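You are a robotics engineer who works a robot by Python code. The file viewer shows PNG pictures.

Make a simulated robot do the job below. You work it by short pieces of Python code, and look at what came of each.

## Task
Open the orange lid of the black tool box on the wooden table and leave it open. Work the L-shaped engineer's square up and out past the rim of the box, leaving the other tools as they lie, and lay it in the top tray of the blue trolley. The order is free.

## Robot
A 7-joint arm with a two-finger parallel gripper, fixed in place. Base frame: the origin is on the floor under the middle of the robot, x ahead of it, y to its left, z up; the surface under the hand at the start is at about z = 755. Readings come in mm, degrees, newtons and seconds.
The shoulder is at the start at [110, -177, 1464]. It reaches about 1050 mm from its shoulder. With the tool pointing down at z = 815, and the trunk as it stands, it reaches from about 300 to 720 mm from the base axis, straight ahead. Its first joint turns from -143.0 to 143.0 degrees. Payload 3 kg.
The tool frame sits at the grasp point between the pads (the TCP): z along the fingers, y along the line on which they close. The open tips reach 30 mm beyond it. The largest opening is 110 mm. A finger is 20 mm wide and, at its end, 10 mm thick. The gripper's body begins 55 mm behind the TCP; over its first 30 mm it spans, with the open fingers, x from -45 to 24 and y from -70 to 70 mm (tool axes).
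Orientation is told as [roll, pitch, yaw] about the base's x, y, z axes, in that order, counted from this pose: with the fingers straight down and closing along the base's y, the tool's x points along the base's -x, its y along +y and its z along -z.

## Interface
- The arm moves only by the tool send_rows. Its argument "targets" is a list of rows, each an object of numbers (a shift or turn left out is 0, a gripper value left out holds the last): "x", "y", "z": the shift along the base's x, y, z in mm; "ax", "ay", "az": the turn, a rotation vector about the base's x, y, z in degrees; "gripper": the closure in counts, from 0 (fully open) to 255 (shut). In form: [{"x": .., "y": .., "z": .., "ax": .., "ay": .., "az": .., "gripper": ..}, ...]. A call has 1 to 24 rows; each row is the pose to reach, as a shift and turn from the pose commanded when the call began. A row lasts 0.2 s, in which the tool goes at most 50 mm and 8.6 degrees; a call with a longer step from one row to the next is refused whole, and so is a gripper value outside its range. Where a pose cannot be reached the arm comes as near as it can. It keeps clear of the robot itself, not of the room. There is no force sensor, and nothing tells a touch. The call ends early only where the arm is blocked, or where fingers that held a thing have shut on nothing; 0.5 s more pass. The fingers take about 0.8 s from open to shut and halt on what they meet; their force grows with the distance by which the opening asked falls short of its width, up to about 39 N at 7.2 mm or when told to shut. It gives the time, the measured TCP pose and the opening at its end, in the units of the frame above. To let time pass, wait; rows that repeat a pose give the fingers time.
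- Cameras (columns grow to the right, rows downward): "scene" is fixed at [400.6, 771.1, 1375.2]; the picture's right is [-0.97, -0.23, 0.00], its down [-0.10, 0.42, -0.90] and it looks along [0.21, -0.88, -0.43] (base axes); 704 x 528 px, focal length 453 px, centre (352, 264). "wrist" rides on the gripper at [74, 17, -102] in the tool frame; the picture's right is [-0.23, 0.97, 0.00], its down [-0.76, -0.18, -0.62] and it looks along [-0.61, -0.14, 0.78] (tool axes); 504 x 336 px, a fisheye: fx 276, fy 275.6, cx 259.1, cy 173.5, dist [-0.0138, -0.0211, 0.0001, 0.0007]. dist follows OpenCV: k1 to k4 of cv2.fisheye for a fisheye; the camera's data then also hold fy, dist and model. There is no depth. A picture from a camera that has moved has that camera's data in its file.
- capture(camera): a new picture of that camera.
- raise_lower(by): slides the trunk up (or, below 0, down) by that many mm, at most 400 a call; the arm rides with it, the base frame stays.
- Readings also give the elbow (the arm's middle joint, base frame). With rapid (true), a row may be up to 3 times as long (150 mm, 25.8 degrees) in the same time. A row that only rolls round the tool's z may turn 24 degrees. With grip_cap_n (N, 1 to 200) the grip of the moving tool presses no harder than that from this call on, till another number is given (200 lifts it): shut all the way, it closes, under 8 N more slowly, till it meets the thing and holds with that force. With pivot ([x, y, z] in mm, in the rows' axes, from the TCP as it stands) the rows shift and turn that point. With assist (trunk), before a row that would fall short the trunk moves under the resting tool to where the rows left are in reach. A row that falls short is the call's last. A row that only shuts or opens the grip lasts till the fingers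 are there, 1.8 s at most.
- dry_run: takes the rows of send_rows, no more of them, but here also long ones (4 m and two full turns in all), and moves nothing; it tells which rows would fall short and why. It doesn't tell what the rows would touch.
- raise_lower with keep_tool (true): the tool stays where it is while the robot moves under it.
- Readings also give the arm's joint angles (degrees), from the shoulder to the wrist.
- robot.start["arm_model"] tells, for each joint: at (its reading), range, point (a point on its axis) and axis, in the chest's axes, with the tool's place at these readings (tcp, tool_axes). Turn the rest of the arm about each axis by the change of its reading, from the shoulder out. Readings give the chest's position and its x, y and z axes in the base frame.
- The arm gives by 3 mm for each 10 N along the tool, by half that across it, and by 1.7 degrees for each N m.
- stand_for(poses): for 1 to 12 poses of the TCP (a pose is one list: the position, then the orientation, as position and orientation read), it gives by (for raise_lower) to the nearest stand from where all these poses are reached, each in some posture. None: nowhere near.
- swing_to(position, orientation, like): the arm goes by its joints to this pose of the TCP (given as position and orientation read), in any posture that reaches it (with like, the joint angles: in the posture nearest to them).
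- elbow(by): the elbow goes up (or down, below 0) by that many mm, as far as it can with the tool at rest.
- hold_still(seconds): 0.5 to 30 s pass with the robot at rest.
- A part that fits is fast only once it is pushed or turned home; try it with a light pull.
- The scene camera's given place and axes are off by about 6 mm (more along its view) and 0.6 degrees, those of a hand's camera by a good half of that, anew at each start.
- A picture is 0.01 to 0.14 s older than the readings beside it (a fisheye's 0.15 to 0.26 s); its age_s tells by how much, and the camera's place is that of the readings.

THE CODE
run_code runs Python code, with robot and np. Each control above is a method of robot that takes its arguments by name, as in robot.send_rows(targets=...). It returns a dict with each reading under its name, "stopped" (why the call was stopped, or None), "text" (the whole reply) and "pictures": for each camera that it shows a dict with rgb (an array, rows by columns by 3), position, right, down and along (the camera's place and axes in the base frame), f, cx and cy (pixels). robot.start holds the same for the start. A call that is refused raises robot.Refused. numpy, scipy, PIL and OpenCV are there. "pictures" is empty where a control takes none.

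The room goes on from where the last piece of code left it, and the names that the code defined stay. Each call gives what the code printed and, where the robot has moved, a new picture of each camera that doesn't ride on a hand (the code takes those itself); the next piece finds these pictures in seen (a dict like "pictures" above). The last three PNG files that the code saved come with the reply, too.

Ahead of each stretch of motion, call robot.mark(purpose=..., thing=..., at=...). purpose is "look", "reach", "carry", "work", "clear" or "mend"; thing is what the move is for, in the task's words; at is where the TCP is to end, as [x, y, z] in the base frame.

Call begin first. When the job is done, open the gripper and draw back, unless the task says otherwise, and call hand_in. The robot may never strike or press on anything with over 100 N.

Request:
begin()

```text
The code runs in /workdir/runs/start0.
time_s: 0.0
position: [658.4, -374.3, 1207.2]
orientation: [0.0, 0.1, -0.1]
gripper_width: 110.2
joint angles: [78.1, 36.4, -36.3, 6.0, 20.7, -39.4, 3.9]
elbow: [443.3, -383.6, 1406.9]
trunk travel left (down, up): [-770.0, 120.0]
chest position: [1.6, -4.2, 1379.7]
chest axes: [[1.0, 0.0, -0.0018], [0.0, 1.0, 0.0024], [0.0018, -0.0024, 1.0]]
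at 0 s; pictures: scene
```

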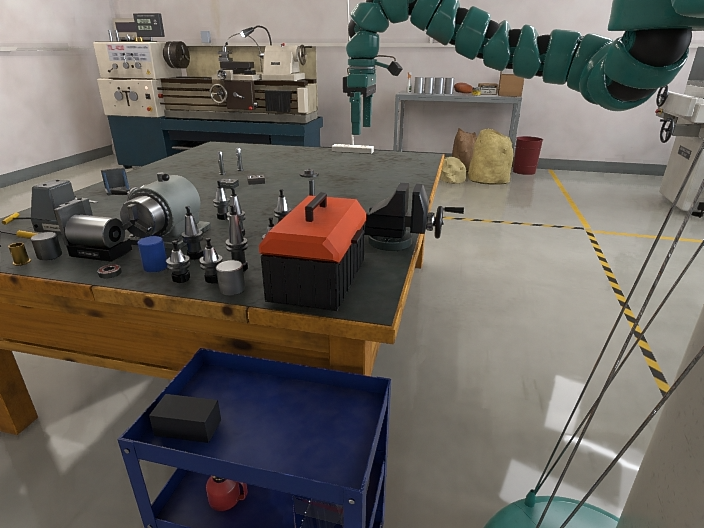

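```python
from PIL import Image
print({k:v for k,v in robot.start.items() if k not in('pictures',)})
s=robot.capture(camera='scene'); w=robot.capture(camera='wrist')
S0=s['pictures']['scene']; W0=w['pictures']['wrist']
print({k:v for k,v in S0.items() if k!='rgb'}); print({k:v for k,v in W0.items() if k!='rgb'})
Image.fromarray(W0['rgb']).resize((1008,672),Image.LANCZOS).save('w0.png')
Image.fromarray(S0['rgb']).crop((230,160,450,340)).resize((1100,900),Image.LANCZOS).save('s0c.png')
Image.fromarray(S0['rgb']).resize((1408,1056),Image.LANCZOS).save('s0.png')
```

```text
{'stopped': None, 'text': 'time_s: 0.0\nposition: [658.4, -374.3, 1207.2]\norientation: [0.0, 0.1, -0.1]\ngripper_width: 110.2\njoint angles: [78.1, 36.4, -36.3, 6.0, 20.7, -39.4, 3.9]\nelbow: [443.3, -383.6, 1406.9]\ntrunk travel left (down, up): [-770.0, 120.0]\nchest position: [1.6, -4.2, 1379.7]\nchest axes: [[1.0, 0.0, -0.0018], [0.0, 1.0, 0.0024], [0.0018, -0.0024, 1.0]]', 'time_s': 0.0, 'position': [658.4, -374.3, 1207.2], 'orientation': [0.0, 0.1, -0.1], 'gripper_width': 110.2, 'joint angles': [78.1, 36.4, -36.3, 6.0, 20.7, -39.4, 3.9], 'elbow': [443.3, -383.6, 1406.9], 'trunk travel left (down, up)': [-770.0, 120.0], 'chest position': [1.6, -4.2, 1379.7], 'chest axes': [[1.0, 0.0, -0.0018], [0.0, 1.0, 0.0024], [0.0018, -0.0024, 1.0]], 'arm_model': {'at': [78.1, 36.35, -36.31, 6.01, 20.72, -39.45, 3.87], 'range': [[-141.0, 141.0], [-24.0, 37.0], [-36.0, 36.0], [-17.0, 37.0], [-164.0, 164.0], [-39.0, 39.0], [-172.0, 172.0]], 'point': [[107.4, -173.6, 85.7], [128.5, -272.6, -70.8], [189.1, -373.4, -32.1], [439.8, -380.6, 31.7], [497.0, -376.8, 62.7], [654.0, -366.6, 28.1], [654.1, -366.7, -31.9]], 'axis': [[0.0018, -0.0024, -1.0], [-2.9355, -0.6186, -0.0037], [0.138, -0.6436, -1.8886], [-0.4275, -3.7739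, 1.2549], [0.8776, 0.0588, 0.4757], [0.1962, -2.9936, 0.008], [0.0014, -0.0026, -1.0]], 'slides': [False, False, False, False, False, False, False], 'tcp': [654.3, -367.1, -166.9], 'tool_axes': [[-1.0, 0.0022, -0.0014], [0.0022, 1.0, -0.0026], [0.0014, -0.0026, -1.0]]}}
{'position': array([ 400.6,  771.1, 1375.2]), 'right': array([-0.9723, -0.2338,  0.    ]), 'down': array([-0.1013,  0.4212, -0.9013]), 'along': array([ 0.2108, -0.8763, -0.4332]), 'f': 452.8, 'cx': 352.0, 'cy': 264.0, 'age_s': 0.087}
{'position': array([ 583.2, -354.5, 1310.2]), 'right': array([0.2284, 0.9736, 0.0023]), 'down': array([ 0.763 , -0.1805,  0.6207]), 'along': array([ 0.6047, -0.1401, -0.784 ]), 'f': 276.0, 'cx': 259.1, 'cy': 173.5, 'fy': 275.6, 'dist': array([-0.0138, -0.0211,  0.0001,  0.0007]), 'model': 'fisheye', 'age_s': 0.173}
at 0 s; pictures: w0.png, s0c.png, s0.png
```

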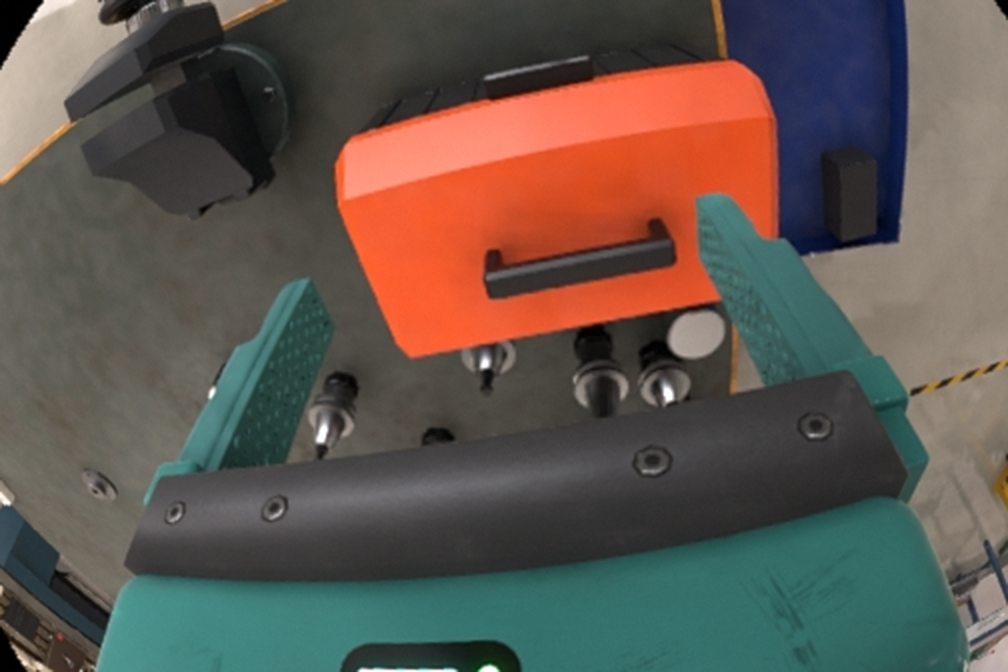

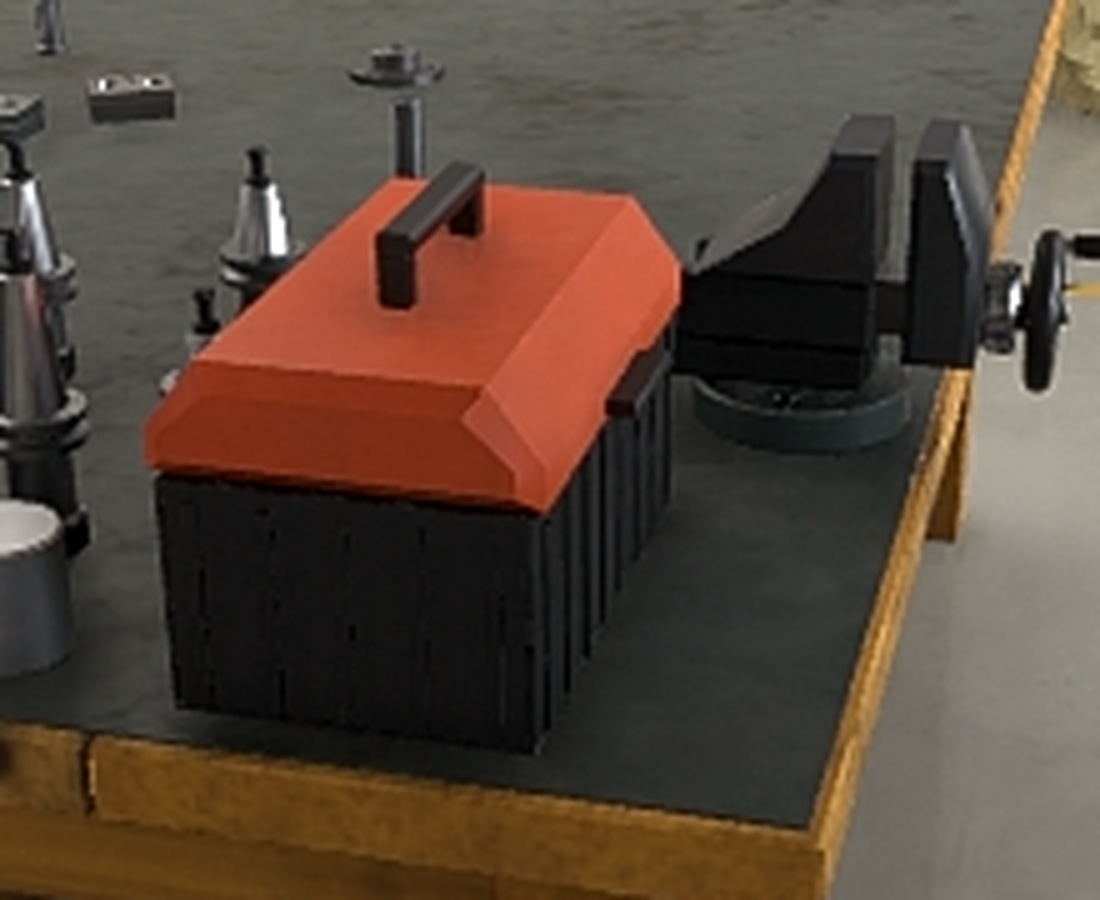

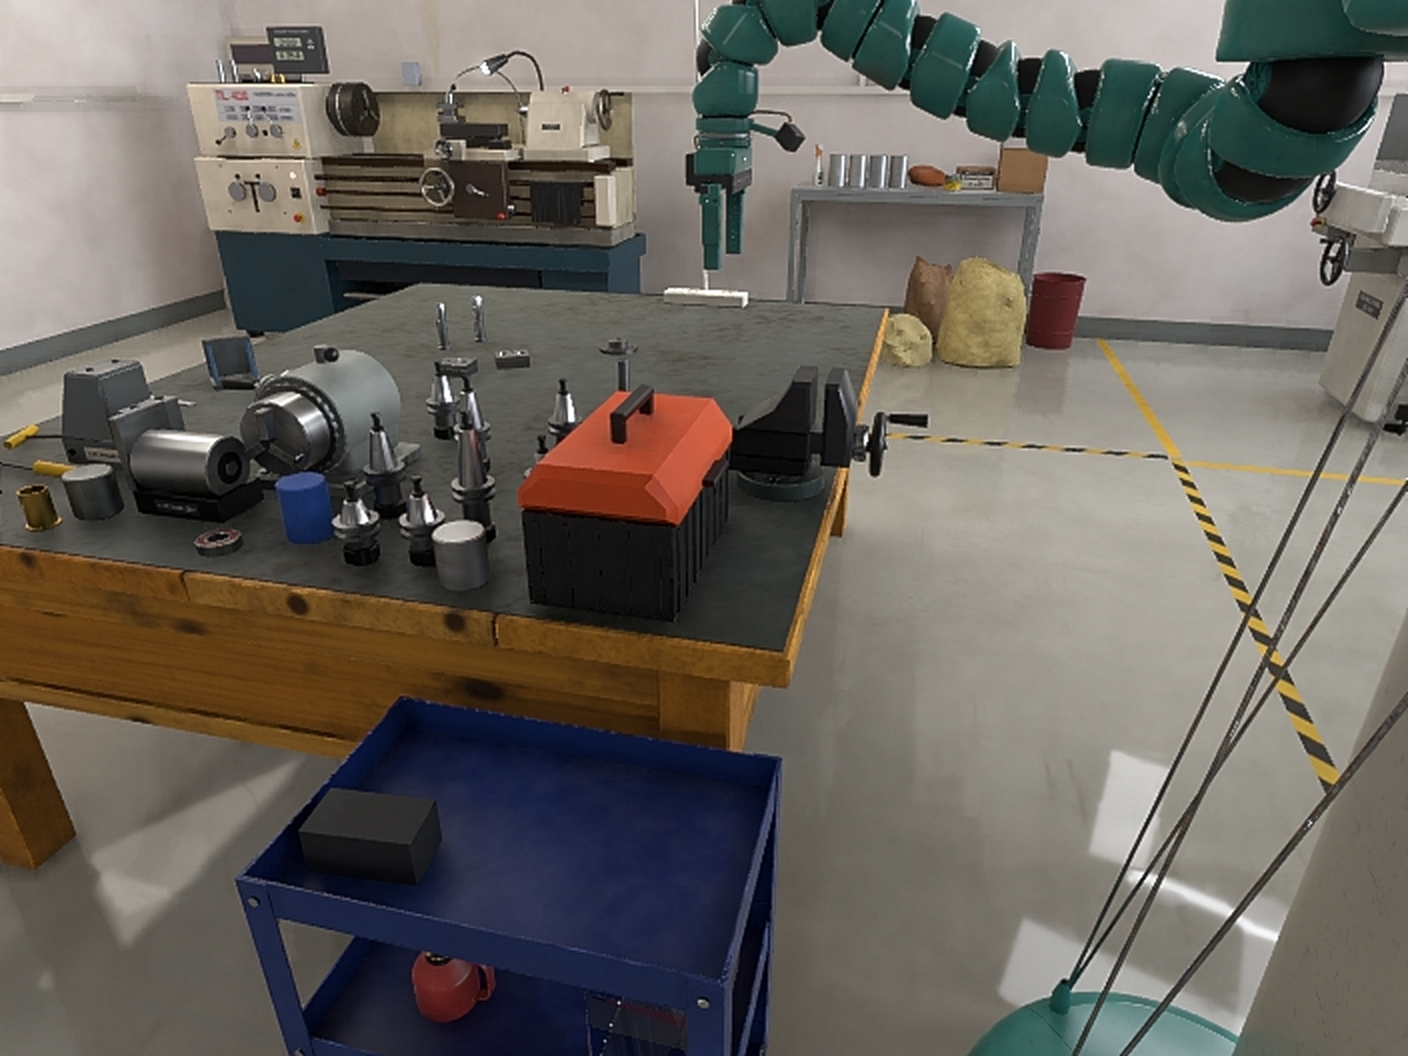

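```python
import cv2
from scipy.spatial.transform import Rotation as Rot
np.set_printoptions(precision=1,suppress=True)
def ray(P,u,v):
    if P.get('model')=='fisheye':
        K=np.array([[P['f'],0,P['cx']],[0,P['fy'],P['cy']],[0,0,1.]])
        xd=(u-P['cx'])/P['f']; yd=(v-P['cy'])/P['fy']; td=np.hypot(xd,yd); k=P['dist']; t=td
        for i in range(30):
            t=td/(1+k[0]*t**2+k[1]*t**4+k[2]*t**6+k[3]*t**8)
        s_=np.sin(t)/max(td,1e-9); d=np.array([xd*s_,yd*s_,np.cos(t)])
    else:
        d=np.array([(u-P['cx'])/P['f'],(v-P['cy'])/P['f'],1.])
    r=d[0]*np.array(P['right'])+d[1]*np.array(P['down'])+d[2]*np.array(P['along'])
    return np.array(P['position'],float),r/np.linalg.norm(r)
def proj(P,X):
    d=np.array(X,float)-P['position']; x,y,z=d@P['right'],d@P['down'],d@P['along']
    if P.get('model')=='fisheye':
        r=np.hypot(x,y); t=np.arctan2(r,z); k=P['dist']; td=t*(1+k[0]*t**2+k[1]*t**4+k[2]*t**6+k[3]*t**8)
        return np.array([P['cx']+P['f']*td*x/r,P['cy']+P['fy']*td*y/r])
    return np.array([P['cx']+P['f']*x/z,P['cy']+P['f']*y/z])
def tri(*obs):
    A=np.zeros((3,3));b=np.zeros(3)
    rs=[ray(*o) for o in obs]
    for o,d in rs:
        M=np.eye(3)-np.outer(d,d);A+=M;b+=M@o
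    X=np.linalg.solve(A,b)
    return X,[round(float(np.linalg.norm(np.cross(X-o,d))),1) for o,d in rs]
def onz(P,u,v,z):
    o,d=ray(P,u,v); return o+d*(z-o[2])/d[2]
def crop(P,box,sc,name,gamma=1.0):
    im=P['rgb']
    if gamma!=1: im=(255*(im/255.)**gamma).astype(np.uint8)
    Image.fromarray(im).crop(box).resize((int((box[2]-box[0])*sc),int((box[3]-box[1])*sc)),Image.BICUBIC).save(name)
def sc(u,v): return (S0,230+u/5-.5,160+v/5-.5)
def wc(u,v): return (W0,u/2-.5,v/2-.5)
pts={'lidtop front +y':((482,388),(775,118)),'lidtop front -y':((632,197),(342,203)),'lidtop back -y':((392,179),(410,357)),
'handle top +y front':((412,238),(675,240)),'handle top -y front':((486,168),(486,275)),'handle top +y back':((378,233),(677,262)),'handle -y back':((455,162),(490,298)),
'tab +y front top':((633,398),(590,56)),'tab -y front top':((668,352),(484,77)),'lid bot front +y':((545,512),(735,60))}
for k,(a,b) in pts.items(): print(k,*tri(sc(*a),wc(*b)))
for k,a in {'box base front +y':(538,755),'box base back +y':(177,708),'box base front -y':(670,497),'table corner':(812,830)}.items(): print(k,onz(*sc(*a),755))
crop(W0,(150,0,410,200),4,'w0c.png',0.7)
crop(S0,(250,185,380,320),8,'s0c.png',0.6)
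```

```text
lidtop front +y [ 699.  -201.   959.4] [0.4, 0.4]
lidtop front -y [ 696.6 -508.1  961.6] [0.3, 0.3]
lidtop back -y [ 845.3 -507.8  960.3] [3.1, 3.1]
handle top +y front [ 761.1 -291.6 1000.1] [1.9, 1.9]
handle top -y front [ 758.8 -416.8 1001.3] [1.2, 1.2]
handle top +y back [ 778.7 -291.5 1000.8] [2.9, 2.9]
handle -y back [ 776.9 -418.7 1002.5] [1.9, 1.9]
tab +y front top [ 649.1 -317.2  911.9] [2.1, 2.1]
tab -y front top [ 647.7 -394.1  909.3] [1.0, 1.0]
lid bot front +y [ 668.5 -203.7  895.1] [0.9, 0.9]
box base front +y [ 674.7 -202.5  755. ]
box base back +y [ 877.1 -203.5  755. ]
box base front -y [ 675.1 -529.2  755. ]
table corner [ 524.9 -166.2  755. ]
at 0 s; pictures: w0c.png, s0c.png
```

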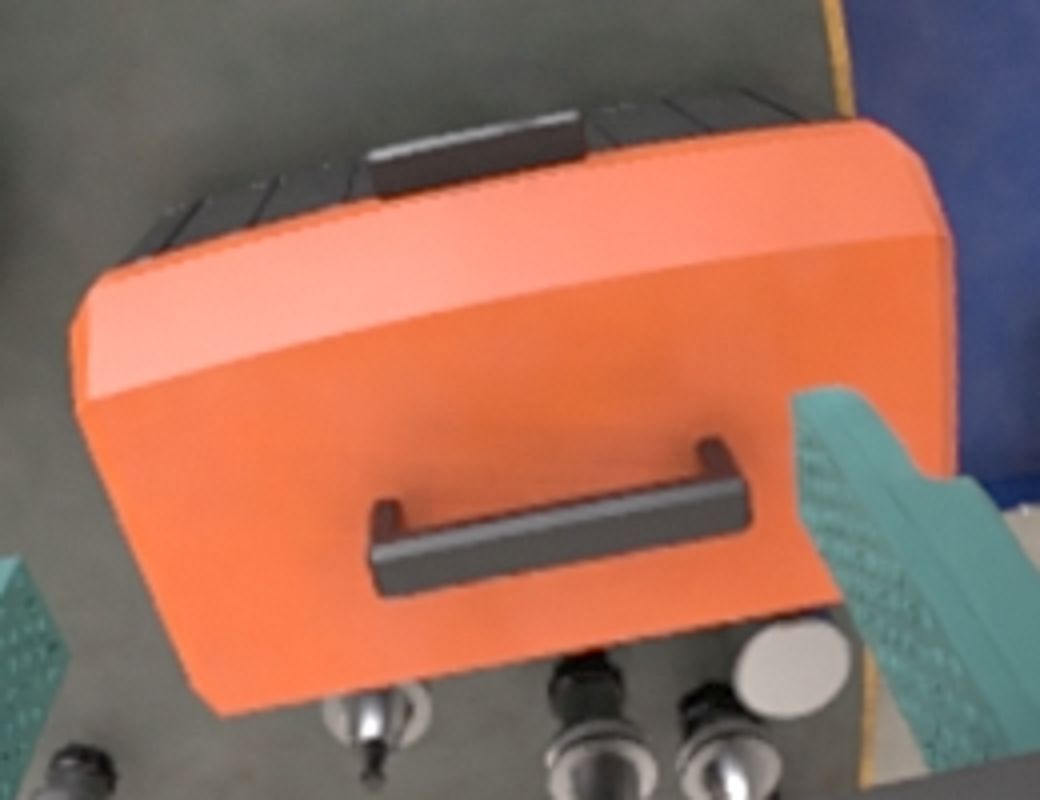

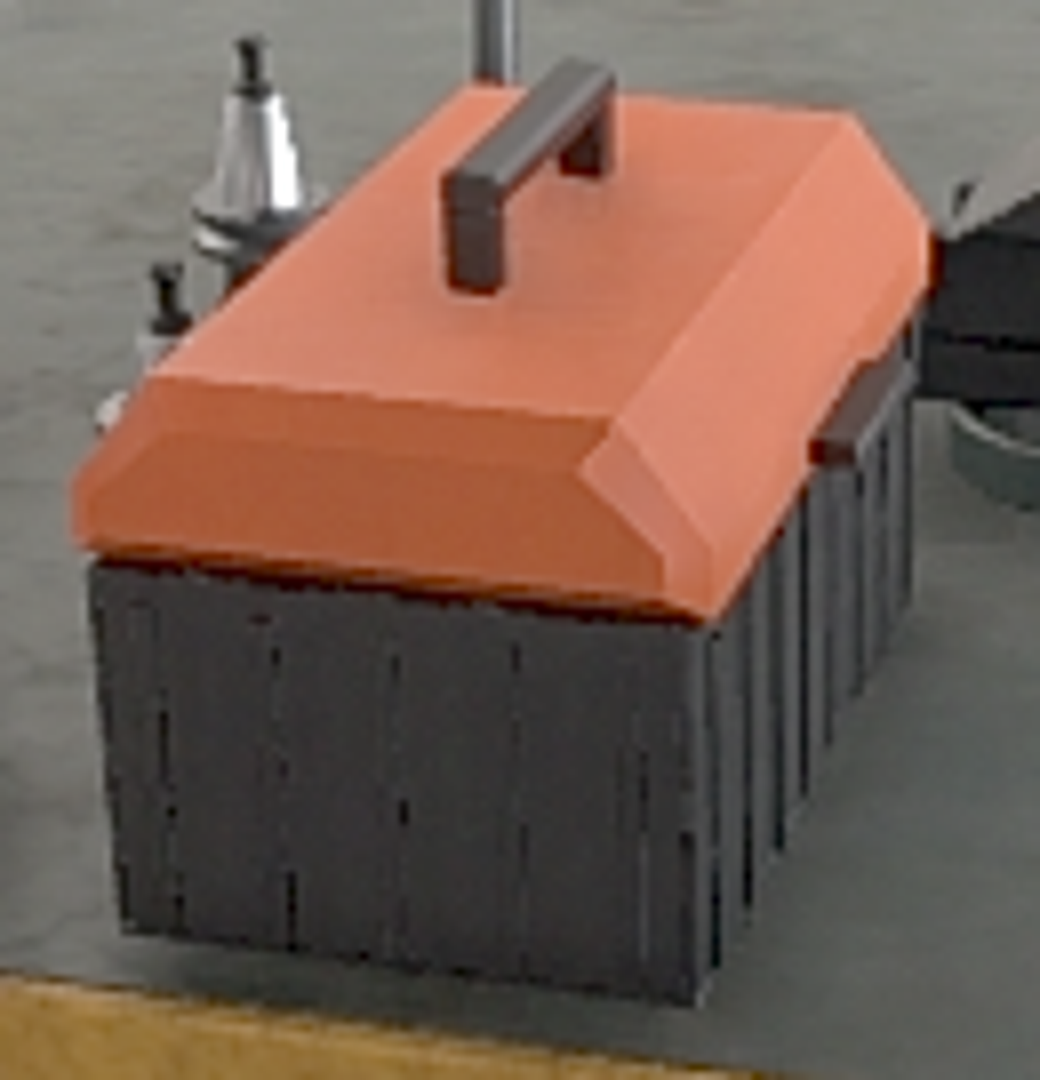

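```python
def s8(u,v): return (S0,250+u/8-.5,185+v/8-.5)
def w4(u,v): return (W0,150+u/4-.5,v/4-.5)
pts={'tab +y front top':((853,443),(579,117)),'tab -y front top':((912,360),(368,160)),'tab +y back top':((812,440),(586,157)),'tab -y back top':((868,359),(378,199)),
'lid shoulder +y':((710,545),(880,128)),'lid shoulder -y':((930,228),(106,279)),'top +y front':((612,417),(937,235)),'top -y front':((845,110),(89,399)),'top -y back':((462,86),(222,716))}
for k,(a,b) in pts.items(): print(k,*tri(s8(*a),w4(*b)))
def ony(P,u,v,y):
    o,d=ray(P,u,v); return o+d*(y-o[1])/d[1]
def onx(P,u,v,x):
    o,d=ray(P,u,v); return o+d*(x-o[0])/d[0]
for k,a in {'lid back bottom':(74,545),'lid back shoulder':(70,483),'lid back top':(150,376),'lid front bot':(712,622),'box back top':(88,563),'box front top':(700,630),'box back bot':(122,930),'box front bot':(700,1005)}.items(): print(k,ony(*s8(*a),-201),ony(*s8(*a),-192))
print('tab bottom',ony(*s8(853,466),-317),ony(*s8(853,443),-317))
b=onz(S0,238,270,755);print('tall holder',b,ony(S0,233,206,b[1]))
H=np.array([875.,-355.5,892.]); G0=np.array([657.,-355.5,905.])
def lidpose(th,pitch,d=25):
    g=H+Rot.from_euler('y',th,degrees=True).apply(G0-H)
    z=Rot.from_euler('y',pitch,degrees=True).apply([0,0,-1.])
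    return list(g-d*z)+[0,pitch,0]
for p0,p1 in [(-60,-20),(-70,-10),(-70,-20),(-60,0),(-70,-30)]:
    ps=[lidpose(t,p0+(p1-p0)*t/100) for t in (0,20,40,60,80,100)]
    print(p0,p1,robot.stand_for(poses=[[float(x) for x in p] for p in ps])['text'])
for p in ([770,-355,795,0,0,0],[830,-355,795,0,0,0],[720,-355,795,0,0,0],[770,-355,1100,0,0,0],[650,100,650,0,0,0]):
    print(p,robot.stand_for(poses=[p])['text'])
```

```text
tab +y front top [ 650.2 -317.8  909.5] [1.0, 1.0]
tab -y front top [ 648.2 -394.7  910.4] [0.5, 0.5]
tab +y back top [ 665.1 -318.3  909.1] [0.4, 0.4]
tab -y back top [ 664.  -395.1  909.2] [0.3, 0.3]
lid shoulder +y [ 668.7 -208.   917.9] [2.2, 2.2]
lid shoulder -y [ 663.1 -497.9  923. ] [0.1, 0.1]
top +y front [ 699.3 -205.5  958.5] [1.2, 1.2]
top -y front [ 695.9 -504.1  964.3] [1.8, 1.8]
top -y back [ 846.9 -507.5  960.3] [3.4, 3.4]
lid back bottom [ 879.9 -201.   899.4] [ 875.5 -192.   903.8]
lid back shoulder [ 879.2 -201.   921. ] [ 874.8 -192.   925.2]
lid back top [ 848.7 -201.   960.2] [ 844.5 -192.   964.1]
lid front bot [ 668.7 -201.   895.6] [ 666.2 -192.   900. ]
box back top [ 875.7 -201.   893.5] [ 871.3 -192.   897.9]
box front top [ 672.5 -201.   892.4] [ 670.  -192.   896.9]
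box back bot [ 876.2 -201.   757.7] [ 871.8 -192.   763.4]
box front bot [ 674.6 -201.   757.1] [ 672.  -192.   762.8]
tab bottom [ 651.  -317.   901.7] [ 651. -317.  910.]
tall holder [1033.5 -360.   755. ] [1024.6 -360.   961.5]
-60 -20 by: None
-70 -10 by: None
-70 -20 by: None
-60 0 by: None
-70 -30 by: None
[770, -355, 795, 0, 0, 0] by: -400.0
[830, -355, 795, 0, 0, 0] by: None
[720, -355, 795, 0, 0, 0] by: -200.0
[770, -355, 1100, 0, 0, 0] by: -100.0
[650, 100, 650, 0, 0, 0] by: -300.0
at 0 s; pictures: scene
```

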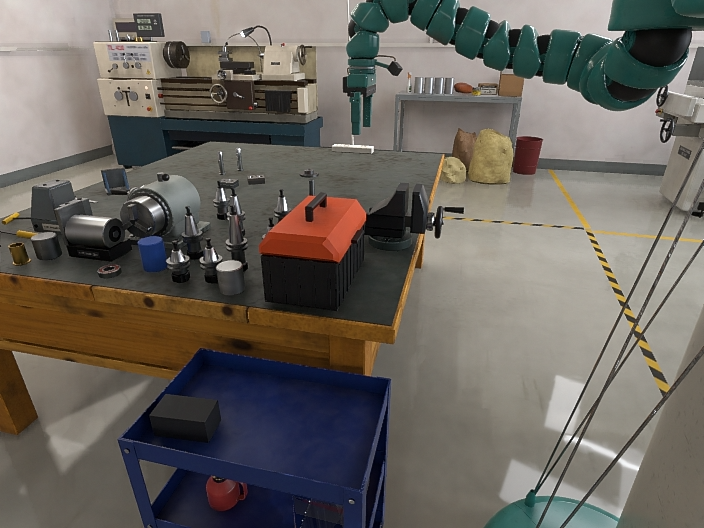

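```python
from scipy.optimize import least_squares
AM=robot.start['arm_model']; Q0=np.array(AM['at']); RG=np.array(AM['range']); PT=np.array(AM['point']); AX=np.array(AM['axis'])
CH0=np.array(robot.start['chest position']); CA=np.array(robot.start['chest axes']).T
def fk(q,dz=0,allp=False):
    R=np.eye(3);t=np.zeros(3);ps=[]
    for i in range(7):
        ps.append(R@PT[i]+t)
        Ri=Rot.from_rotvec(AX[i]*np.radians(q[i]-Q0[i])).as_matrix()
        t=R@(PT[i]-Ri@PT[i])+t; R=R@Ri
    p=R@np.array(AM['tcp'])+t; Rt=R@np.array(AM['tool_axes']).T
    c=CH0+[0,0,dz]
    if allp: return [CA@x+c for x in ps+[p]]
    return CA@p+c,CA@Rt
RB=np.diag([-1.,1,-1])
def Rtool(o): return Rot.from_euler('xyz',o,degrees=True).as_matrix()@RB
def ik(pose,dz,q0=None,n=1):
    Rt=Rtool(pose[3:]);best=None
    rng=np.random.default_rng(0)
    for k in range(n):
        qs=np.clip(Q0 if q0 is None else q0,RG[:,0]+.01,RG[:,1]-.01) if k==0 else rng.uniform(RG[:,0],RG[:,1])
        def f(q):
            p,R=fk(q,dz); return np.r_[p-pose[:3],200*Rot.from_matrix(R@Rt.T).as_rotvec(),0.002*(q-qs)]
        r=least_squares(f,qs,bounds=(RG[:,0],RG[:,1]),max_nfev=60)
        e=np.linalg.norm(r.fun[:6])
        if best is None or e<best[0]: best=(e,r.x)
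        if e<0.5:break
    return best
print(fk(Q0)[0])
import time;t=time.time()
for dz in (-100,-250,-400):
  for th in (0,50,90,105):
    print(dz,th,[(p,round(ik(np.array(lidpose(th,p)),dz)[0])) for p in (-90,-75,-60,-45,-30,-15)])
print(time.time()-t)
```

```text
[ 655.6 -370.9 1210.7]
-100 0 [(-90, 0), (-75, 0), (-60, 0), (-45, 0), (-30, 0), (-15, 0)]
-100 50 [(-90, 0), (-75, 64), (-60, 38), (-45, 42), (-30, 18), (-15, 0)]
-100 90 [(-90, 0), (-75, 0), (-60, 0), (-45, 0), (-30, 4), (-15, 43)]
-100 105 [(-90, 0), (-75, 0), (-60, 0), (-45, 8), (-30, 43), (-15, 81)]
-250 0 [(-90, 0), (-75, 0), (-60, 92), (-45, 81), (-30, 74), (-15, 40)]
-250 50 [(-90, 91), (-75, 78), (-60, 64), (-45, 29), (-30, 0), (-15, 25)]
-250 90 [(-90, 0), (-75, 0), (-60, 0), (-45, 0), (-30, 33), (-15, 73)]
-250 105 [(-90, 0), (-75, 0), (-60, 0), (-45, 30), (-30, 68), (-15, 107)]
-400 0 [(-90, 132), (-75, 136), (-60, 109), (-45, 72), (-30, 43), (-15, 47)]
-400 50 [(-90, 0), (-75, 32), (-60, 0), (-45, 24), (-30, 63), (-15, 104)]
-400 90 [(-90, 0), (-75, 0), (-60, 9), (-45, 48), (-30, 88), (-15, 128)]
-400 105 [(-90, 0), (-75, 7), (-60, 39), (-45, 76), (-30, 114), (-15, 154)]
2.8081672191619873
at 0 s; pictures: none, as the robot has not moved
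```

```python
for dz in (100,0,-100,-200):
  for th in (0,30,60,90,105):
    out=[]
    for p in (-90,-75,-60,-45,-30):
        e,q=ik(np.array(lidpose(th,p)),dz,n=6); out.append((p,round(e)))
    print(dz,th,out)
for th,p in ((0,-75),(30,-70),(60,-60),(100,-45)):
    for dz in (0,-100):
        e,q=ik(np.array(lidpose(th,p)),dz,n=10);print(th,p,dz,round(e),q,fk(q,dz,True)[3])
```

```text
100 0 [(-90, 0), (-75, 0), (-60, 0), (-45, 0), (-30, 0)]
100 30 [(-90, 0), (-75, 0), (-60, 0), (-45, 0), (-30, 0)]
100 60 [(-90, 0), (-75, 0), (-60, 0), (-45, 0), (-30, 0)]
100 90 [(-90, 0), (-75, 0), (-60, 0), (-45, 0), (-30, 6)]
100 105 [(-90, 33), (-75, 18), (-60, 10), (-45, 25), (-30, 51)]
0 0 [(-90, 0), (-75, 0), (-60, 0), (-45, 0), (-30, 0)]
0 30 [(-90, 0), (-75, 0), (-60, 0), (-45, 0), (-30, 0)]
0 60 [(-90, 0), (-75, 0), (-60, 0), (-45, 0), (-30, 0)]
0 90 [(-90, 0), (-75, 0), (-60, 0), (-45, 0), (-30, 0)]
0 105 [(-90, 0), (-75, 0), (-60, 0), (-45, 9), (-30, 41)]
-100 0 [(-90, 0), (-75, 0), (-60, 0), (-45, 0), (-30, 0)]
-100 30 [(-90, 0), (-75, 0), (-60, 0), (-45, 0), (-30, 0)]
-100 60 [(-90, 0), (-75, 0), (-60, 0), (-45, 0), (-30, 0)]
-100 90 [(-90, 0), (-75, 0), (-60, 0), (-45, 0), (-30, 4)]
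-100 105 [(-90, 0), (-75, 0), (-60, 0), (-45, 8), (-30, 43)]
-200 0 [(-90, 0), (-75, 0), (-60, 0), (-45, 0), (-30, 0)]
-200 30 [(-90, 0), (-75, 7), (-60, 0), (-45, 0), (-30, 0)]
-200 60 [(-90, 0), (-75, 0), (-60, 0), (-45, 0), (-30, 0)]
-200 90 [(-90, 0), (-75, 0), (-60, 0), (-45, 0), (-30, 21)]
-200 105 [(-90, 0), (-75, 0), (-60, 0), (-45, 20), (-30, 57)]
0 -75 0 0 [ 80.6  14.9 -28.9  -9.9 -25.   12.6 -25.5] [ 410.8 -440.8 1156. ]
0 -75 -100 0 [ 80.   22.1 -35.4 -13.6  -5.7  14.9 -20.2] [ 437.3 -426.7 1164.3]
30 -70 0 0 [ 77.   24.7 -36.  -11.9  -0.   10.7 -16.2] [ 451.2 -408.1 1292.7]
30 -70 -100 0 [ 123.4   -4.8  -36.    -8.8   48.1    5.1 -159.2] [ 294.1 -409.1 1007.4]
60 -60 0 0 [ 80.8  28.2 -36.   -6.3  53.2  -2.1 -61.8] [ 435.4 -429.3 1330.4]
60 -60 -100 0 [ 54.   12.3 -31.2  15.6 159.2  19.2 149. ] [ 485.3 -245.  1043.7]
100 -45 0 0 [ 37.7  26.1 -13.9   8.7   3.6 -23.4 -12.4] [ 558.3 -325.4 1278.1]
100 -45 -100 0 [ 37.3  29.6 -13.2   8.8   7.4 -26.6  -9.4] [ 557.9 -328.4 1241.1]
at 0 s; pictures: none, as the robot has not moved
```

```python
from scipy.spatial.transform import Slerp
CMD=np.array(robot.start['position']+robot.start['orientation'],float)
def RE(o): return Rot.from_euler('xyz',o,degrees=True)
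def rows_of(poses,grips=None,base=None):
    b=CMD if base is None else base; rows=[]
    for i,p in enumerate(poses):
        p=np.array(p,float); d=p[:3]-b[:3]; rv=(RE(p[3:])*RE(b[3:]).inv()).as_rotvec(degrees=True)
        r=dict(zip(['x','y','z','ax','ay','az'],[float(v) for v in np.r_[d,rv]]))
        if grips is not None and grips[i] is not None: r['gripper']=float(grips[i])
        rows.append(r)
    return rows
def lin(a,b,n,ease=False):
    a=np.array(a,float);b=np.array(b,float); sl=Slerp([0,1],Rot.concatenate([RE(a[3:]),RE(b[3:])])); out=[]
    for i in range(1,n+1):
        t=i/n
        if ease: t=0.5*t+0.5*(3*t*t-2*t**3)
        out.append(np.r_[a[:3]+t*(b[:3]-a[:3]),sl(t).as_euler('xyz',degrees=True)])
    return out
def go(poses,grips=None,**kw):
    global CMD,LAST
    r=robot.send_rows(targets=rows_of(poses,grips),**kw); LAST=r
    CMD=np.array(poses[-1],float)
    print(r['text']); print('stopped',r['stopped'],'| cmd',CMD)
    return r
def cnt(w): return 255*(1-w/110.)
H=np.array([875.,-356.,894.]); G0=np.array([654.5,-356.,906.])
for p0,p1 in ((-60,-50),(-70,-50)):
    pre=lidpose(0,p0,70)
    ps=lin(CMD,pre,8)+[lidpose(0,p0,24.5)]+[lidpose(t,p0+(p1-p0)*t/105,24.5) for t in np.arange(7,106,7)]
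    print(p0,p1,robot.dry_run(targets=rows_of(ps))['text'])
```

```text
-60 -50 would fall short: row 1, 2, 3, 4, 5, 6, 7, 8, 9, 10, 11, 12, 13, 14, 15, 16, 17, 18, 19, 20, 21 (row 1: joint 2, 3, 6 at its end (1 is at the shoulder); short by 34.0 mm and 8.0 degrees; another posture of the arm reaches the last pose; with assist the robot looks for a place from which the rows are in reach)
-70 -50 would fall short: row 1, 2, 3, 4, 5, 6, 7, 8, 9, 10, 11, 12, 13, 14, 15, 16, 17, 18, 19, 20, 21, 22 (row 1: joint 2, 3, 6 at its end (1 is at the shoulder); short by 36.0 mm and 8.0 degrees; another posture of the arm reaches the last pose; with assist the robot looks for a place from which the rows are in reach)
at 0 s; pictures: scene
```

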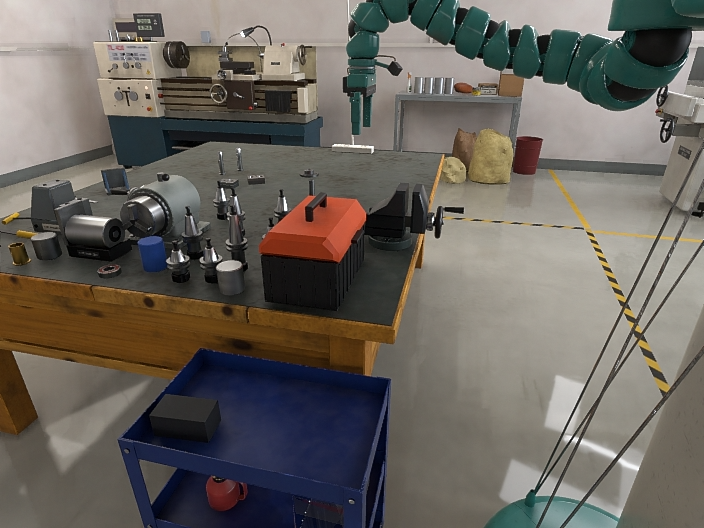

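```python
MID=RG.mean(1);HALF=(RG[:,1]-RG[:,0])/2
def ikm(pose,dz,q0,w=3.0):
    Rt=Rtool(pose[3:]); q0=np.clip(q0,RG[:,0]+.01,RG[:,1]-.01)
    def f(q):
        p,R=fk(q,dz); return np.r_[p-pose[:3],200*Rot.from_matrix(R@Rt.T).as_rotvec(),w*((q-MID)/HALF)**6,0.01*(q-q0)]
    r=least_squares(f,q0,bounds=(RG[:,0],RG[:,1]),max_nfev=100)
    return np.linalg.norm(r.fun[:6]),r.x
for dz in (0,60):
  for p0 in (-50,-65,-80):
    q=np.array([80.6,14.9,-28.9,-9.9,-25.,12.6,-25.5]);print('dz',dz,'p0',p0)
    for t,d in ((0,70),(0,25),(15,25),(30,25),(45,25),(60,25),(75,25),(90,25),(105,25)):
        e,q=ikm(np.array(lidpose(t,p0+(-52-p0)*t/105,d)),dz,q);print('  ',t,round(e,1),q,fk(q,dz,True)[3])
```

```text
dz 0 p0 -50
   0 0.1 [ 72.1  24.6 -31.3 -15.    3.2   8.8 -20.5] [ 465.7 -418.  1281.3]
   0 0.0 [ 69.2  22.8 -28.2 -12.2   1.7   6.3 -24.5] [ 470.8 -422.6 1250.9]
   15 0.1 [ 64.9  27.5 -30.2 -14.2   1.4   6.8  -9.5] [ 492.8 -383.  1316.1]
   30 0.1 [ 59.2  31.5 -30.5 -14.9  -3.8   6.    7.8] [ 507.5 -334.5 1367.5]
   45 0.1 [ 53.2  34.  -29.  -14.6 -13.8   4.3  24. ] [ 517.3 -297.3 1399.9]
   60 0.1 [ 47.3  34.6 -26.5 -13.3 -29.2   2.1  40.7] [ 528.1 -274.1 1412.3]
   75 0.0 [ 43.6  33.5 -25.4 -11.4 -54.5  -0.   65. ] [ 538.8 -260.9 1398.7]
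   90 0.0 [ 37.8  30.9 -21.2 -10.1 -91.   -0.8  95.3] [ 558.4 -259.4 1362.5]
   105 0.3 [  23.5   26.1   -7.9   -5.4 -142.1    2.4  134.8] [ 578.7 -264.9 1274.2]
dz 0 p0 -65
   0 0.1 [ 79.1  19.1 -30.2 -14.2 -10.   13.9 -27.8] [ 427.2 -450.6 1210.2]
   0 0.0 [ 72.3  19.2 -27.3 -11.9 -12.2  12.  -23.2] [ 450.  -432.8 1199.3]
   15 0.0 [ 68.8  24.  -29.8 -14.   -3.5  12.2 -15.8] [ 476.4 -409.4 1269.8]
   30 0.1 [ 63.2  28.9 -30.7 -14.9  -0.6  10.7  -3. ] [ 498.3 -365.8 1334.7]
   45 0.1 [ 57.2  32.5 -29.7 -14.4  -4.2   7.7  10.5] [ 511.2 -324.9 1380.9]
   60 0.1 [ 50.6  34.1 -26.8 -12.9 -15.1   4.1  24.4] [ 523.6 -297.1 1404.5]
   75 0.0 [ 45.1  33.5 -25.  -10.6 -38.5   0.4  47.6] [ 536.9 -274.9 1399. ]
   90 0.0 [ 38.2  30.9 -21.5  -9.5 -82.3  -1.   86.6] [ 557.6 -260.2 1362.2]
   105 0.3 [  23.5   26.1   -7.9   -5.4 -142.1    2.4  134.8] [ 578.7 -264.9 1274.2]
dz 0 p0 -80
   0 0.0 [ 82.6  14.4 -27.4 -12.5 -29.5  17.4 -27.8] [ 394.7 -455.1 1142.4]
   0 0.0 [ 73.3  15.6 -25.1 -10.4 -27.8  16.4 -20.6] [ 430.4 -430.  1145.6]
   15 0.0 [ 71.3  20.4 -28.4 -13.  -13.5  16.5 -19.1] [ 459.1 -424.7 1219.1]
   30 0.1 [ 66.   25.8 -30.1 -14.4  -3.8  15.   -9.7] [ 488.6 -390.7 1294.3]
   45 0.1 [ 60.   30.5 -29.8 -14.2  -1.5  11.4   2.2] [ 506.9 -348.6 1354.7]
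   60 0.1 [ 53.6  33.1 -27.5 -12.7  -7.2   6.5  14. ] [ 519.5 -316.9 1390.3]
   75 0.0 [ 47.1  33.3 -24.9 -10.  -25.2   1.4  32.7] [ 533.9 -291.9 1395.9]
   90 0.0 [ 38.9  30.8 -21.8  -8.8 -73.6  -1.   77.7] [ 556.5 -262.9 1362. ]
   105 0.3 [  23.5   26.1   -7.9   -5.4 -142.     2.4  134.8] [ 578.7 -264.9 1274.3]
dz 60 p0 -50
   0 0.0 [ 75.9  19.6 -28.2 -12.2  -0.1   7.2 -34.1] [ 437.  -449.7 1268.9]
   0 0.0 [ 70.3  18.6 -25.2  -9.4  -4.2   5.  -31.3] [ 450.8 -434.  1244.3]
   15 0.0 [ 68.   22.7 -27.5 -11.6   1.    5.8 -24.1] [ 474.3 -419.9 1307. ]
   30 0.0 [ 63.   26.9 -28.5 -12.6   0.7   5.3 -10.8] [ 498.4 -384.4 1366. ]
   45 0.0 [ 57.3  29.9 -28.  -12.3  -4.9   3.4   3.9] [ 515.3 -346.7 1407.6]
   60 0.0 [ 51.2  31.2 -26.3 -11.  -17.5   0.9  20.6] [ 529.5 -315.6 1426.3]
   75 0.0 [ 44.3  30.5 -24.1  -9.4 -44.9  -1.   48.1] [ 546.5 -285.2 1416.9]
   90 0.0 [ 32.1  28.3 -16.5  -8.4 -84.2  -0.8  82.5] [ 572.2 -259.  1379.2]
   105 7.9 [  28.2   23.   -10.4   -3.8 -152.     1.1  140.9] [ 565.1 -275.6 1277.2]
dz 60 p0 -65
   0 0.0 [ 80.   15.3 -26.7 -11.5 -20.4  12.1 -30. ] [ 405.3 -453.7 1208.9]
   0 0.0 [ 71.2  15.7 -23.9  -9.  -22.9  10.6 -22.1] [ 434.5 -426.6 1200.6]
   15 0.0 [ 70.   19.7 -26.7 -11.5 -11.   10.9 -21.8] [ 459.2 -426.6 1264.5]
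   30 0.0 [ 65.5  24.2 -28.2 -12.6  -3.8  10.  -14.2] [ 487.5 -401.3 1329.9]
   45 0.0 [ 59.8  28.1 -28.  -12.5  -2.6   7.4  -3.7] [ 508.8 -366.7 1382.7]
   60 0.0 [ 54.1  30.3 -26.4 -10.8  -7.9   3.5   7.6] [ 523.6 -337.7 1412.4]
   75 0.0 [ 47.6  30.3 -24.5  -8.4 -28.1  -0.5  29.4] [ 540.1 -306.7 1413.1]
   90 0.0 [ 33.5  28.3 -17.3  -7.8 -76.   -0.9  74.2] [ 570.2 -262.9 1378.6]
   105 7.9 [  28.2   23.   -10.4   -3.8 -152.     1.1  140.9] [ 565.1 -275.6 1277.3]
dz 60 p0 -80
   0 0.0 [ 78.8  11.9 -22.9  -9.5 -40.4  16.5 -22.1] [ 386.3 -435.4 1151.3]
   0 0.0 [ 70.6  12.5 -21.5  -7.  -39.4  15.  -14.5] [ 415.8 -407.9 1151.3]
   15 0.0 [ 70.8  16.8 -24.9 -10.4 -23.6  15.1 -19.7] [ 443.3 -425.7 1218.7]
   30 0.0 [ 67.2  21.5 -27.3 -12.1 -11.2  13.9 -16.2] [ 475.4 -412.6 1289.6]
   45 0.0 [ 61.5  26.  -27.6 -12.3  -4.7  11.1  -7.8] [ 502.7 -381.7 1352.9]
   60 0.0 [ 55.7  29.  -26.3 -10.9  -5.3   6.4   1.5] [ 520.4 -351.7 1394.3]
   75 0.0 [ 50.2  29.8 -24.6  -7.9 -16.5   0.7  15.5] [ 534.5 -325.9 1405.2]
   90 0.0 [ 35.2  28.2 -18.2  -7.1 -67.8  -1.   65.7] [ 567.3 -268.7 1377.6]
   105 7.9 [  28.2   23.   -10.4   -3.8 -152.     1.1  140.9] [ 565.1 -275.6 1277.3]
at 0 s; pictures: none, as the robot has not moved
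```

```python
def pose_of(q,dz=0):
    p,R=fk(q,dz); return np.r_[p,Rot.from_matrix(R@RB).as_euler('xyz',degrees=True)]
P0,P1=-68,-52
pre=np.array(lidpose(0,P0,65))
e,qp=ikm(pre,0,np.array([79.1,19.1,-30.2,-14.2,-10.,13.9,-27.8]))
for t in np.linspace(0,1,11): print(pose_of(Q0+t*(qp-Q0)))
ps=[]
N=11
for i in range(1,N+1):
    t=i/N
    p=CMD+(pre-CMD)*t; p[0]+=70*np.sin(np.pi*t)*(1-0.3*t); p[2]+=45*np.sin(np.pi*t); ps.append(p)
for p in ps: print(p,'tip',p[:3]+30*Rtool(p[3:])[:,2])
APP=ps
print(robot.dry_run(targets=rows_of(ps+[lidpose(0,P0,24.5)]+[lidpose(t,P0+(P1-P0)*t/105,24.5) for t in np.linspace(0,105,13)[1:]]))['text'])
```

```text
[ 655.6 -370.9 1210.7   -0.     0.    -0.1]
[ 681.4 -393.  1167.1    3.5   -7.9   -2.6]
[ 698.4 -414.3 1122.9    5.5  -15.3   -5.1]
[ 706.4 -432.3 1079.1    6.3  -22.2   -6.8]
[ 705.8 -444.2 1037.2    6.1  -28.6   -7.6]
[ 697.9 -448.3  999.3    5.1  -34.9   -7.2]
[ 684.2 -443.6  967.3    3.5  -41.    -5.8]
[ 666.1 -430.1  943.2    1.8  -47.3   -3.6]
[ 644.7 -409.3  928.5    0.2  -53.8   -1.2]
[ 620.6 -383.5  924.1   -0.8  -60.7    0.5]
[ 594.3 -356.   930.3   -0.   -68.     0. ]
[ 671.8 -372.6 1194.7    0.    -6.1   -0.1] tip [ 674.9 -372.6 1164.9]
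[ 682.5 -371.  1181.2    0.   -12.3   -0.1] tip [ 688.9 -371.  1151.9]
[ 689.5 -369.3 1165.7    0.   -18.5   -0.1] tip [ 699.  -369.3 1137.2]
[ 691.8 -367.6 1147.5    0.   -24.7   -0.1] tip [ 704.3 -367.7 1120.2]
[ 689.1 -366.  1125.9    0.   -30.9   -0.1] tip [ 704.5 -366.  1100.1]
[ 681.3 -364.3 1100.7    0.   -37.    -0. ] tip [ 699.4 -364.3 1076.8]
[ 669.1 -362.7 1072.     0.   -43.2   -0. ] tip [ 689.6 -362.7 1050.1]
[ 653.1 -361.  1039.9    0.   -49.4   -0. ] tip [ 675.9 -361.  1020.4]
[ 634.5 -359.3 1005.     0.   -55.6   -0. ] tip [ 659.2 -359.3  988.1]
[ 614.4 -357.7  968.2    0.   -61.8   -0. ] tip [ 640.9 -357.7  954. ]
[ 594.2 -356.   930.3    0.   -68.     0. ] tip [ 622.  -356.   919.1]
would fall short: row 1, 2, 3, 4, 5, 6, 7, 8, 9, 10, 11, 12, 13, 14, 15, 16, 17, 18, 19, 20, 21, 22 (row 1: joint 2, 3, 6 at its end (1 is at the shoulder); short by 17.0 mm and 6.0 degrees; another posture of the arm reaches the last pose; with assist the robot looks for a place from which the rows are in reach)
at 0 s; pictures: scene
```

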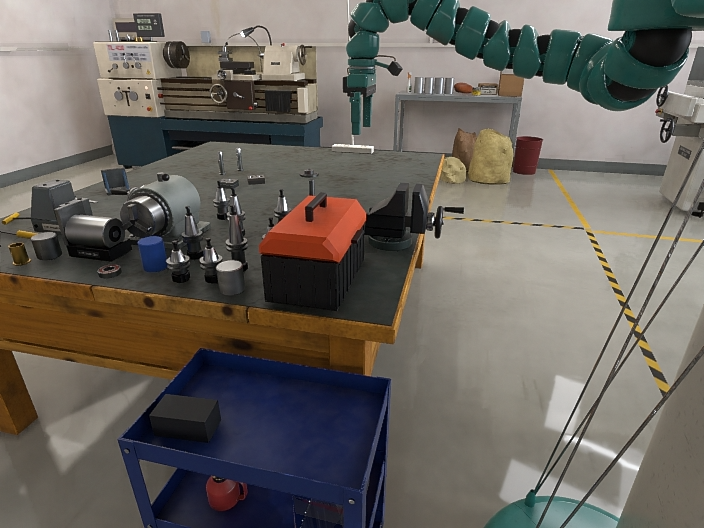

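```python
def app(N,bx,pw,pre,zp):
    ps=[]
    for i in range(1,N+1):
        t=i/N
        p=CMD+(pre-CMD)*t; p[0]=CMD[0]+(pre[0]-CMD[0])*t**2+bx*np.sin(np.pi*t); p[2]=pre[2]+(CMD[2]-pre[2])*(1-t)**zp; p[4]=CMD[4]+(pre[4]-CMD[4])*t**pw; ps.append(p)
    return ps
for bx,pw,zp in ((5,1.5,1.3),(10,1.5,1.5),(0,1.5,1.6),(0,1.8,1.4)):
    ps=app(12,bx,pw,pre,zp)
    q=Q0;es=[]
    for p in ps:
        e,q=ik(p-np.r_[2.8,-3.4,-3.5,0,0,0],0,q);es.append(round(e))
    print(bx,pw,zp,es,[tuple((p[:3]+30*Rtool(p[3:])[:,2])[[0,2]].round().astype(int).tolist()) for p in ps])
    print(robot.dry_run(targets=rows_of(ps+[lidpose(0,P0,24.5)]+[lidpose(t,P0+(P1-P0)*t/105,24.5) for t in np.linspace(0,105,12)[1:]]))['text'])
```

```text
5 1.5 1.3 [4, 8, 12, 13, 8, 0, 0, 0, 0, 0, 0, 0] [(660, 1148), (661, 1119), (662, 1091), (662, 1065), (661, 1039), (660, 1015), (657, 993), (652, 973), (647, 954), (640, 939), (632, 926), (622, 919)]
would fall short: row 1, 2, 3, 4, 5, 6, 7, 8, 9, 10, 11, 12, 13, 14, 15, 16, 17, 18, 19, 20, 21, 22 (row 1: joint 2, 3, 6 at its end (1 is at the shoulder); short by 27.0 mm and 2.0 degrees; another posture of the arm reaches the last pose; with assist the robot looks for a place from which the rows are in reach)
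10 1.5 1.5 [3, 6, 6, 4, 0, 0, 0, 0, 0, 0, 0, 0] [(661, 1143), (664, 1111), (666, 1080), (667, 1052), (666, 1025), (665, 1001), (661, 979), (657, 960), (650, 943), (642, 931), (633, 922), (622, 919)]
would fall short: row 1, 2, 3, 4, 5, 6, 7, 8, 9, 10, 11, 12, 13, 14, 15, 16, 17, 18, 19, 20, 21, 22 (row 1: joint 2, 3, 6 at its end (1 is at the shoulder); short by 31.0 mm and 2.0 degrees; another posture of the arm reaches the last pose; with assist the robot looks for a place from which the rows are in reach)
0 1.5 1.6 [4, 8, 9, 6, 0, 0, 0, 0, 0, 0, 0, 0] [(659, 1141), (659, 1107), (659, 1075), (658, 1046), (657, 1019), (655, 994), (652, 973), (648, 954), (643, 939), (637, 928), (630, 920), (622, 919)]
would fall short: row 1, 2, 3, 4, 5, 6, 7, 8, 9, 10, 11, 12, 13, 14, 15, 16, 17, 18, 19, 20, 21, 22 (row 1: joint 2, 3, 6 at its end (1 is at the shoulder); short by 33.0 mm and 2.0 degrees; another posture of the arm reaches the last pose; with assist the robot looks for a place from which the rows are in reach)
0 1.8 1.4 [3, 5, 7, 6, 1, 0, 0, 0, 0, 0, 0, 0] [(658, 1145), (658, 1115), (657, 1086), (656, 1058), (655, 1031), (652, 1007), (650, 985), (646, 965), (642, 947), (636, 933), (630, 923), (622, 919)]
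would fall short: row 1, 2, 3, 4, 5, 6, 7, 8, 9, 10, 11, 12, 13, 14, 15, 16, 17, 18, 19, 20, 21, 22 (row 1: joint 2, 3, 6 at its end (1 is at the shoulder); short by 29.0 mm and 1.0 degrees; another posture of the arm reaches the last pose; with assist the robot looks for a place from which the rows are in reach)
at 0 s; pictures: scene
```

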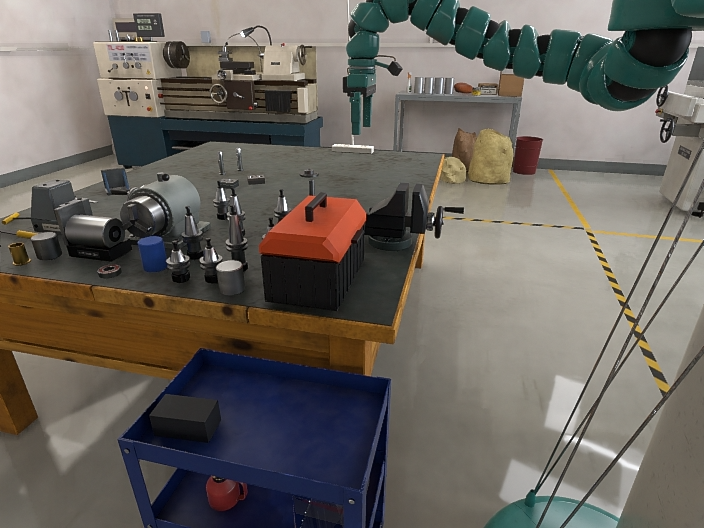

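```python
def clear_box(p):
    # signed distance-ish in xz to the lid/box/handle
    x,z=p[0],p[2]
    d1=max(666-x,z-962,((666-x)+(z-922)*0.8)/1.28)
    d2=np.hypot(max(abs(x-769)-10,0),max(z-1002,0))
    d3=np.hypot(max(649-x,0),max(abs(z-906)-4,0))
    return min(d1,d2,d3+8)
N=12
def cost(v):
    qs=np.vstack([Q0,v.reshape(-1,7),qp]); ps=np.array([pose_of(q) for q in qs])
    r=[ (np.diff(qs,axis=0)*np.linalg.norm(AX,axis=1)).ravel()*1.0, np.diff(ps[:,:3],axis=0).ravel()*0.6, np.diff(ps[:,3:],axis=0).ravel()*3, np.diff(ps[:,:3],2,axis=0).ravel()*1.0]
    r.append([3*max(0,34-clear_box(p[:3]+30*Rtool(p[3:])[:,2])) for p in ps[1:-1]])
    lim=np.minimum(np.arange(1,N)*1.2,3)[:,None]
    r.append((20*np.maximum(0,np.abs(qs[1:-1]-MID)-(HALF-lim))).ravel())
    return np.concatenate(r)
v0=np.array([Q0+t*(qp-Q0) for t in np.linspace(0,1,N+1)[1:-1]]).ravel()
r=least_squares(cost,v0,max_nfev=25)
qs=np.vstack([r.x.reshape(-1,7),qp]); off=CMD-pose_of(Q0)
ps=[pose_of(q)+off*(1-(i+1)/N) for i,q in enumerate(qs)]; ps[-1]=pre
for p,q in zip(ps,qs): print(p,q,round(clear_box(p[:3]+30*Rtool(p[3:])[:,2])))
APP=ps
print(robot.dry_run(targets=rows_of(ps+[lidpose(0,P0,24.5)]+[lidpose(t,P0+(P1-P0)*t/105,24.5) for t in np.linspace(0,105,12)[1:]]))['text'])
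```

```text
[ 671.8 -382.6 1170.8    1.8   -2.2   -0.2] [ 75.5  35.7 -34.8   3.5  18.8 -35.6  -0.2] 163
[ 681.9 -389.5 1135.3    3.2   -5.4   -0.2] [ 73.5  34.7 -33.6   1.4  16.8 -31.9  -3.7] 127
[ 686.6 -394.1 1102.4    3.6   -9.6   -0.4] [ 72.5  34.1 -33.   -0.8  15.9 -27.6  -6.6] 98
[ 685.2 -396.2 1073.6    2.8  -14.8   -0.7] [ 72.   34.1 -33.   -3.3  16.3 -22.5  -9.1] 79
[ 679.  -396.1 1048.6    1.5  -20.4   -1.2] [ 71.4  33.9 -33.   -6.   16.9 -17.1 -11.3] 59
[ 669.2 -394.3 1026.5    0.2  -26.2   -1.6] [ 70.8  33.3 -33.   -8.4  17.2 -11.7 -13.3] 38
[ 656.7 -391.1 1007.2   -1.1  -32.3   -2. ] [ 70.5  32.1 -33.  -10.6  16.4  -6.2 -14.7] 32
[ 642.4 -386.5  990.4   -1.8  -38.8   -2.1] [ 71.   30.3 -33.  -12.3  13.8  -0.8 -15.5] 32
[ 628.6 -380.5  975.1   -1.4  -45.8   -1.5] [ 72.8  27.7 -33.  -13.3   9.1   4.  -17.2] 32
[ 616.1 -373.2  960.3   -0.6  -53.2   -0.7] [ 75.6  24.6 -32.6 -13.8   2.9   8.  -20.7] 33
[ 605.  -364.9  945.3   -0.1  -60.5   -0.2] [ 77.7  21.3 -31.3 -13.9  -4.8  11.5 -24.6] 35
[ 594.2 -356.   930.3    0.   -68.     0. ] [ 79.3  18.1 -29.5 -13.7 -13.7  14.5 -27.8] 36
would fall short: row 2, 3, 4, 5, 6, 7, 8, 9, 10, 11, 12, 13, 14, 15, 16, 17, 18, 19, 20, 21 (row 2: joint 3, 6 at its end (1 is at the shoulder); short by 17.0 mm and 2.0 degrees; another posture of the arm reaches the last pose; with assist the robot looks for a place from which the rows are in reach)
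at 0 s; pictures: scene
```

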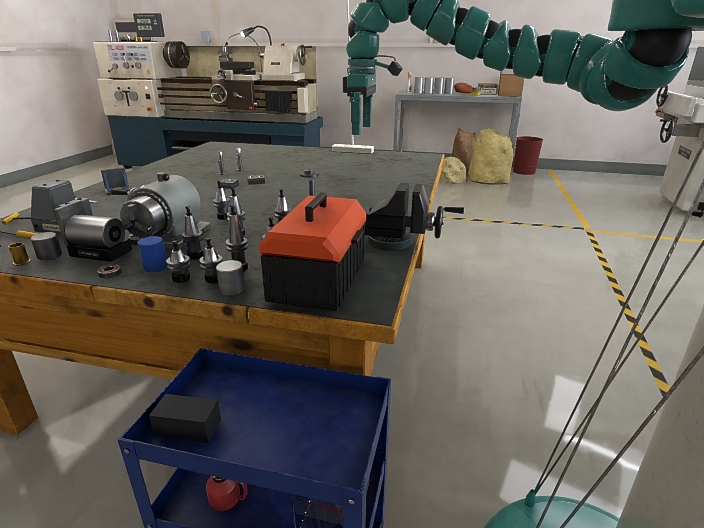

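```python
def dry(ps): 
    return robot.dry_run(targets=rows_of(ps))['text']
arc=[lidpose(0,P0,24.5)]+[lidpose(t,P0+(P1-P0)*t/105,24.5) for t in np.linspace(0,105,12)[1:]]
ps=[pose_of(Q0+t*(qp-Q0))+off*(1-t) for t in np.linspace(0,1,13)[1:]]
print('jointlin',dry(ps+arc))
for wp in ([[700,-374,1170,0,-4,0],[715,-374,1100,0,-12,0],[690,-370,1030,0,-20,0],[640,-365,985,0,-32,0],[610,-360,950,0,-50,0]],
           [[680,-400,1170,0,-2,0],[690,-420,1100,0,-8,0],[675,-420,1030,0,-18,0],[640,-400,985,0,-32,0],[610,-375,950,0,-50,0]],
           [[675,-374,1170,0,0,0],[680,-374,1100,0,-3,0],[665,-370,1030,0,-10,0],[635,-365,975,0,-25,0],[610,-360,945,0,-45,0]],
           [[700,-400,1170,0,-8,0],[715,-420,1100,0,-16,0],[690,-420,1030,0,-24,0],[640,-400,985,0,-35,0],[610,-375,950,0,-50,0]]):
    print(dry(wp+[pre]+arc))
```

```text
jointlin would fall short: row 1, 2, 3, 4, 5, 6, 7, 8, 9, 10, 11, 12, 13, 14, 15, 16, 17, 18, 19, 20, 21 (row 1: joint 3, 6 at its end (1 is at the shoulder); short by 11.0 mm and 2.0 degrees; another posture of the arm reaches the last pose; with assist the robot looks for a place from which the rows are in reach)
every row is in reach
every row is in reach
would fall short: row 2, 3, 4, 5, 6, 7, 8, 9, 10, 11, 12, 13, 14, 15, 16 (row 2: joint 3, 6 at its end (1 is at the shoulder); short by 50.0 mm and 3.0 degrees; another posture of the arm reaches the last pose; with assist the robot looks for a place from which the rows are in reach)
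every row is in reach
at 0 s; pictures: scene
```

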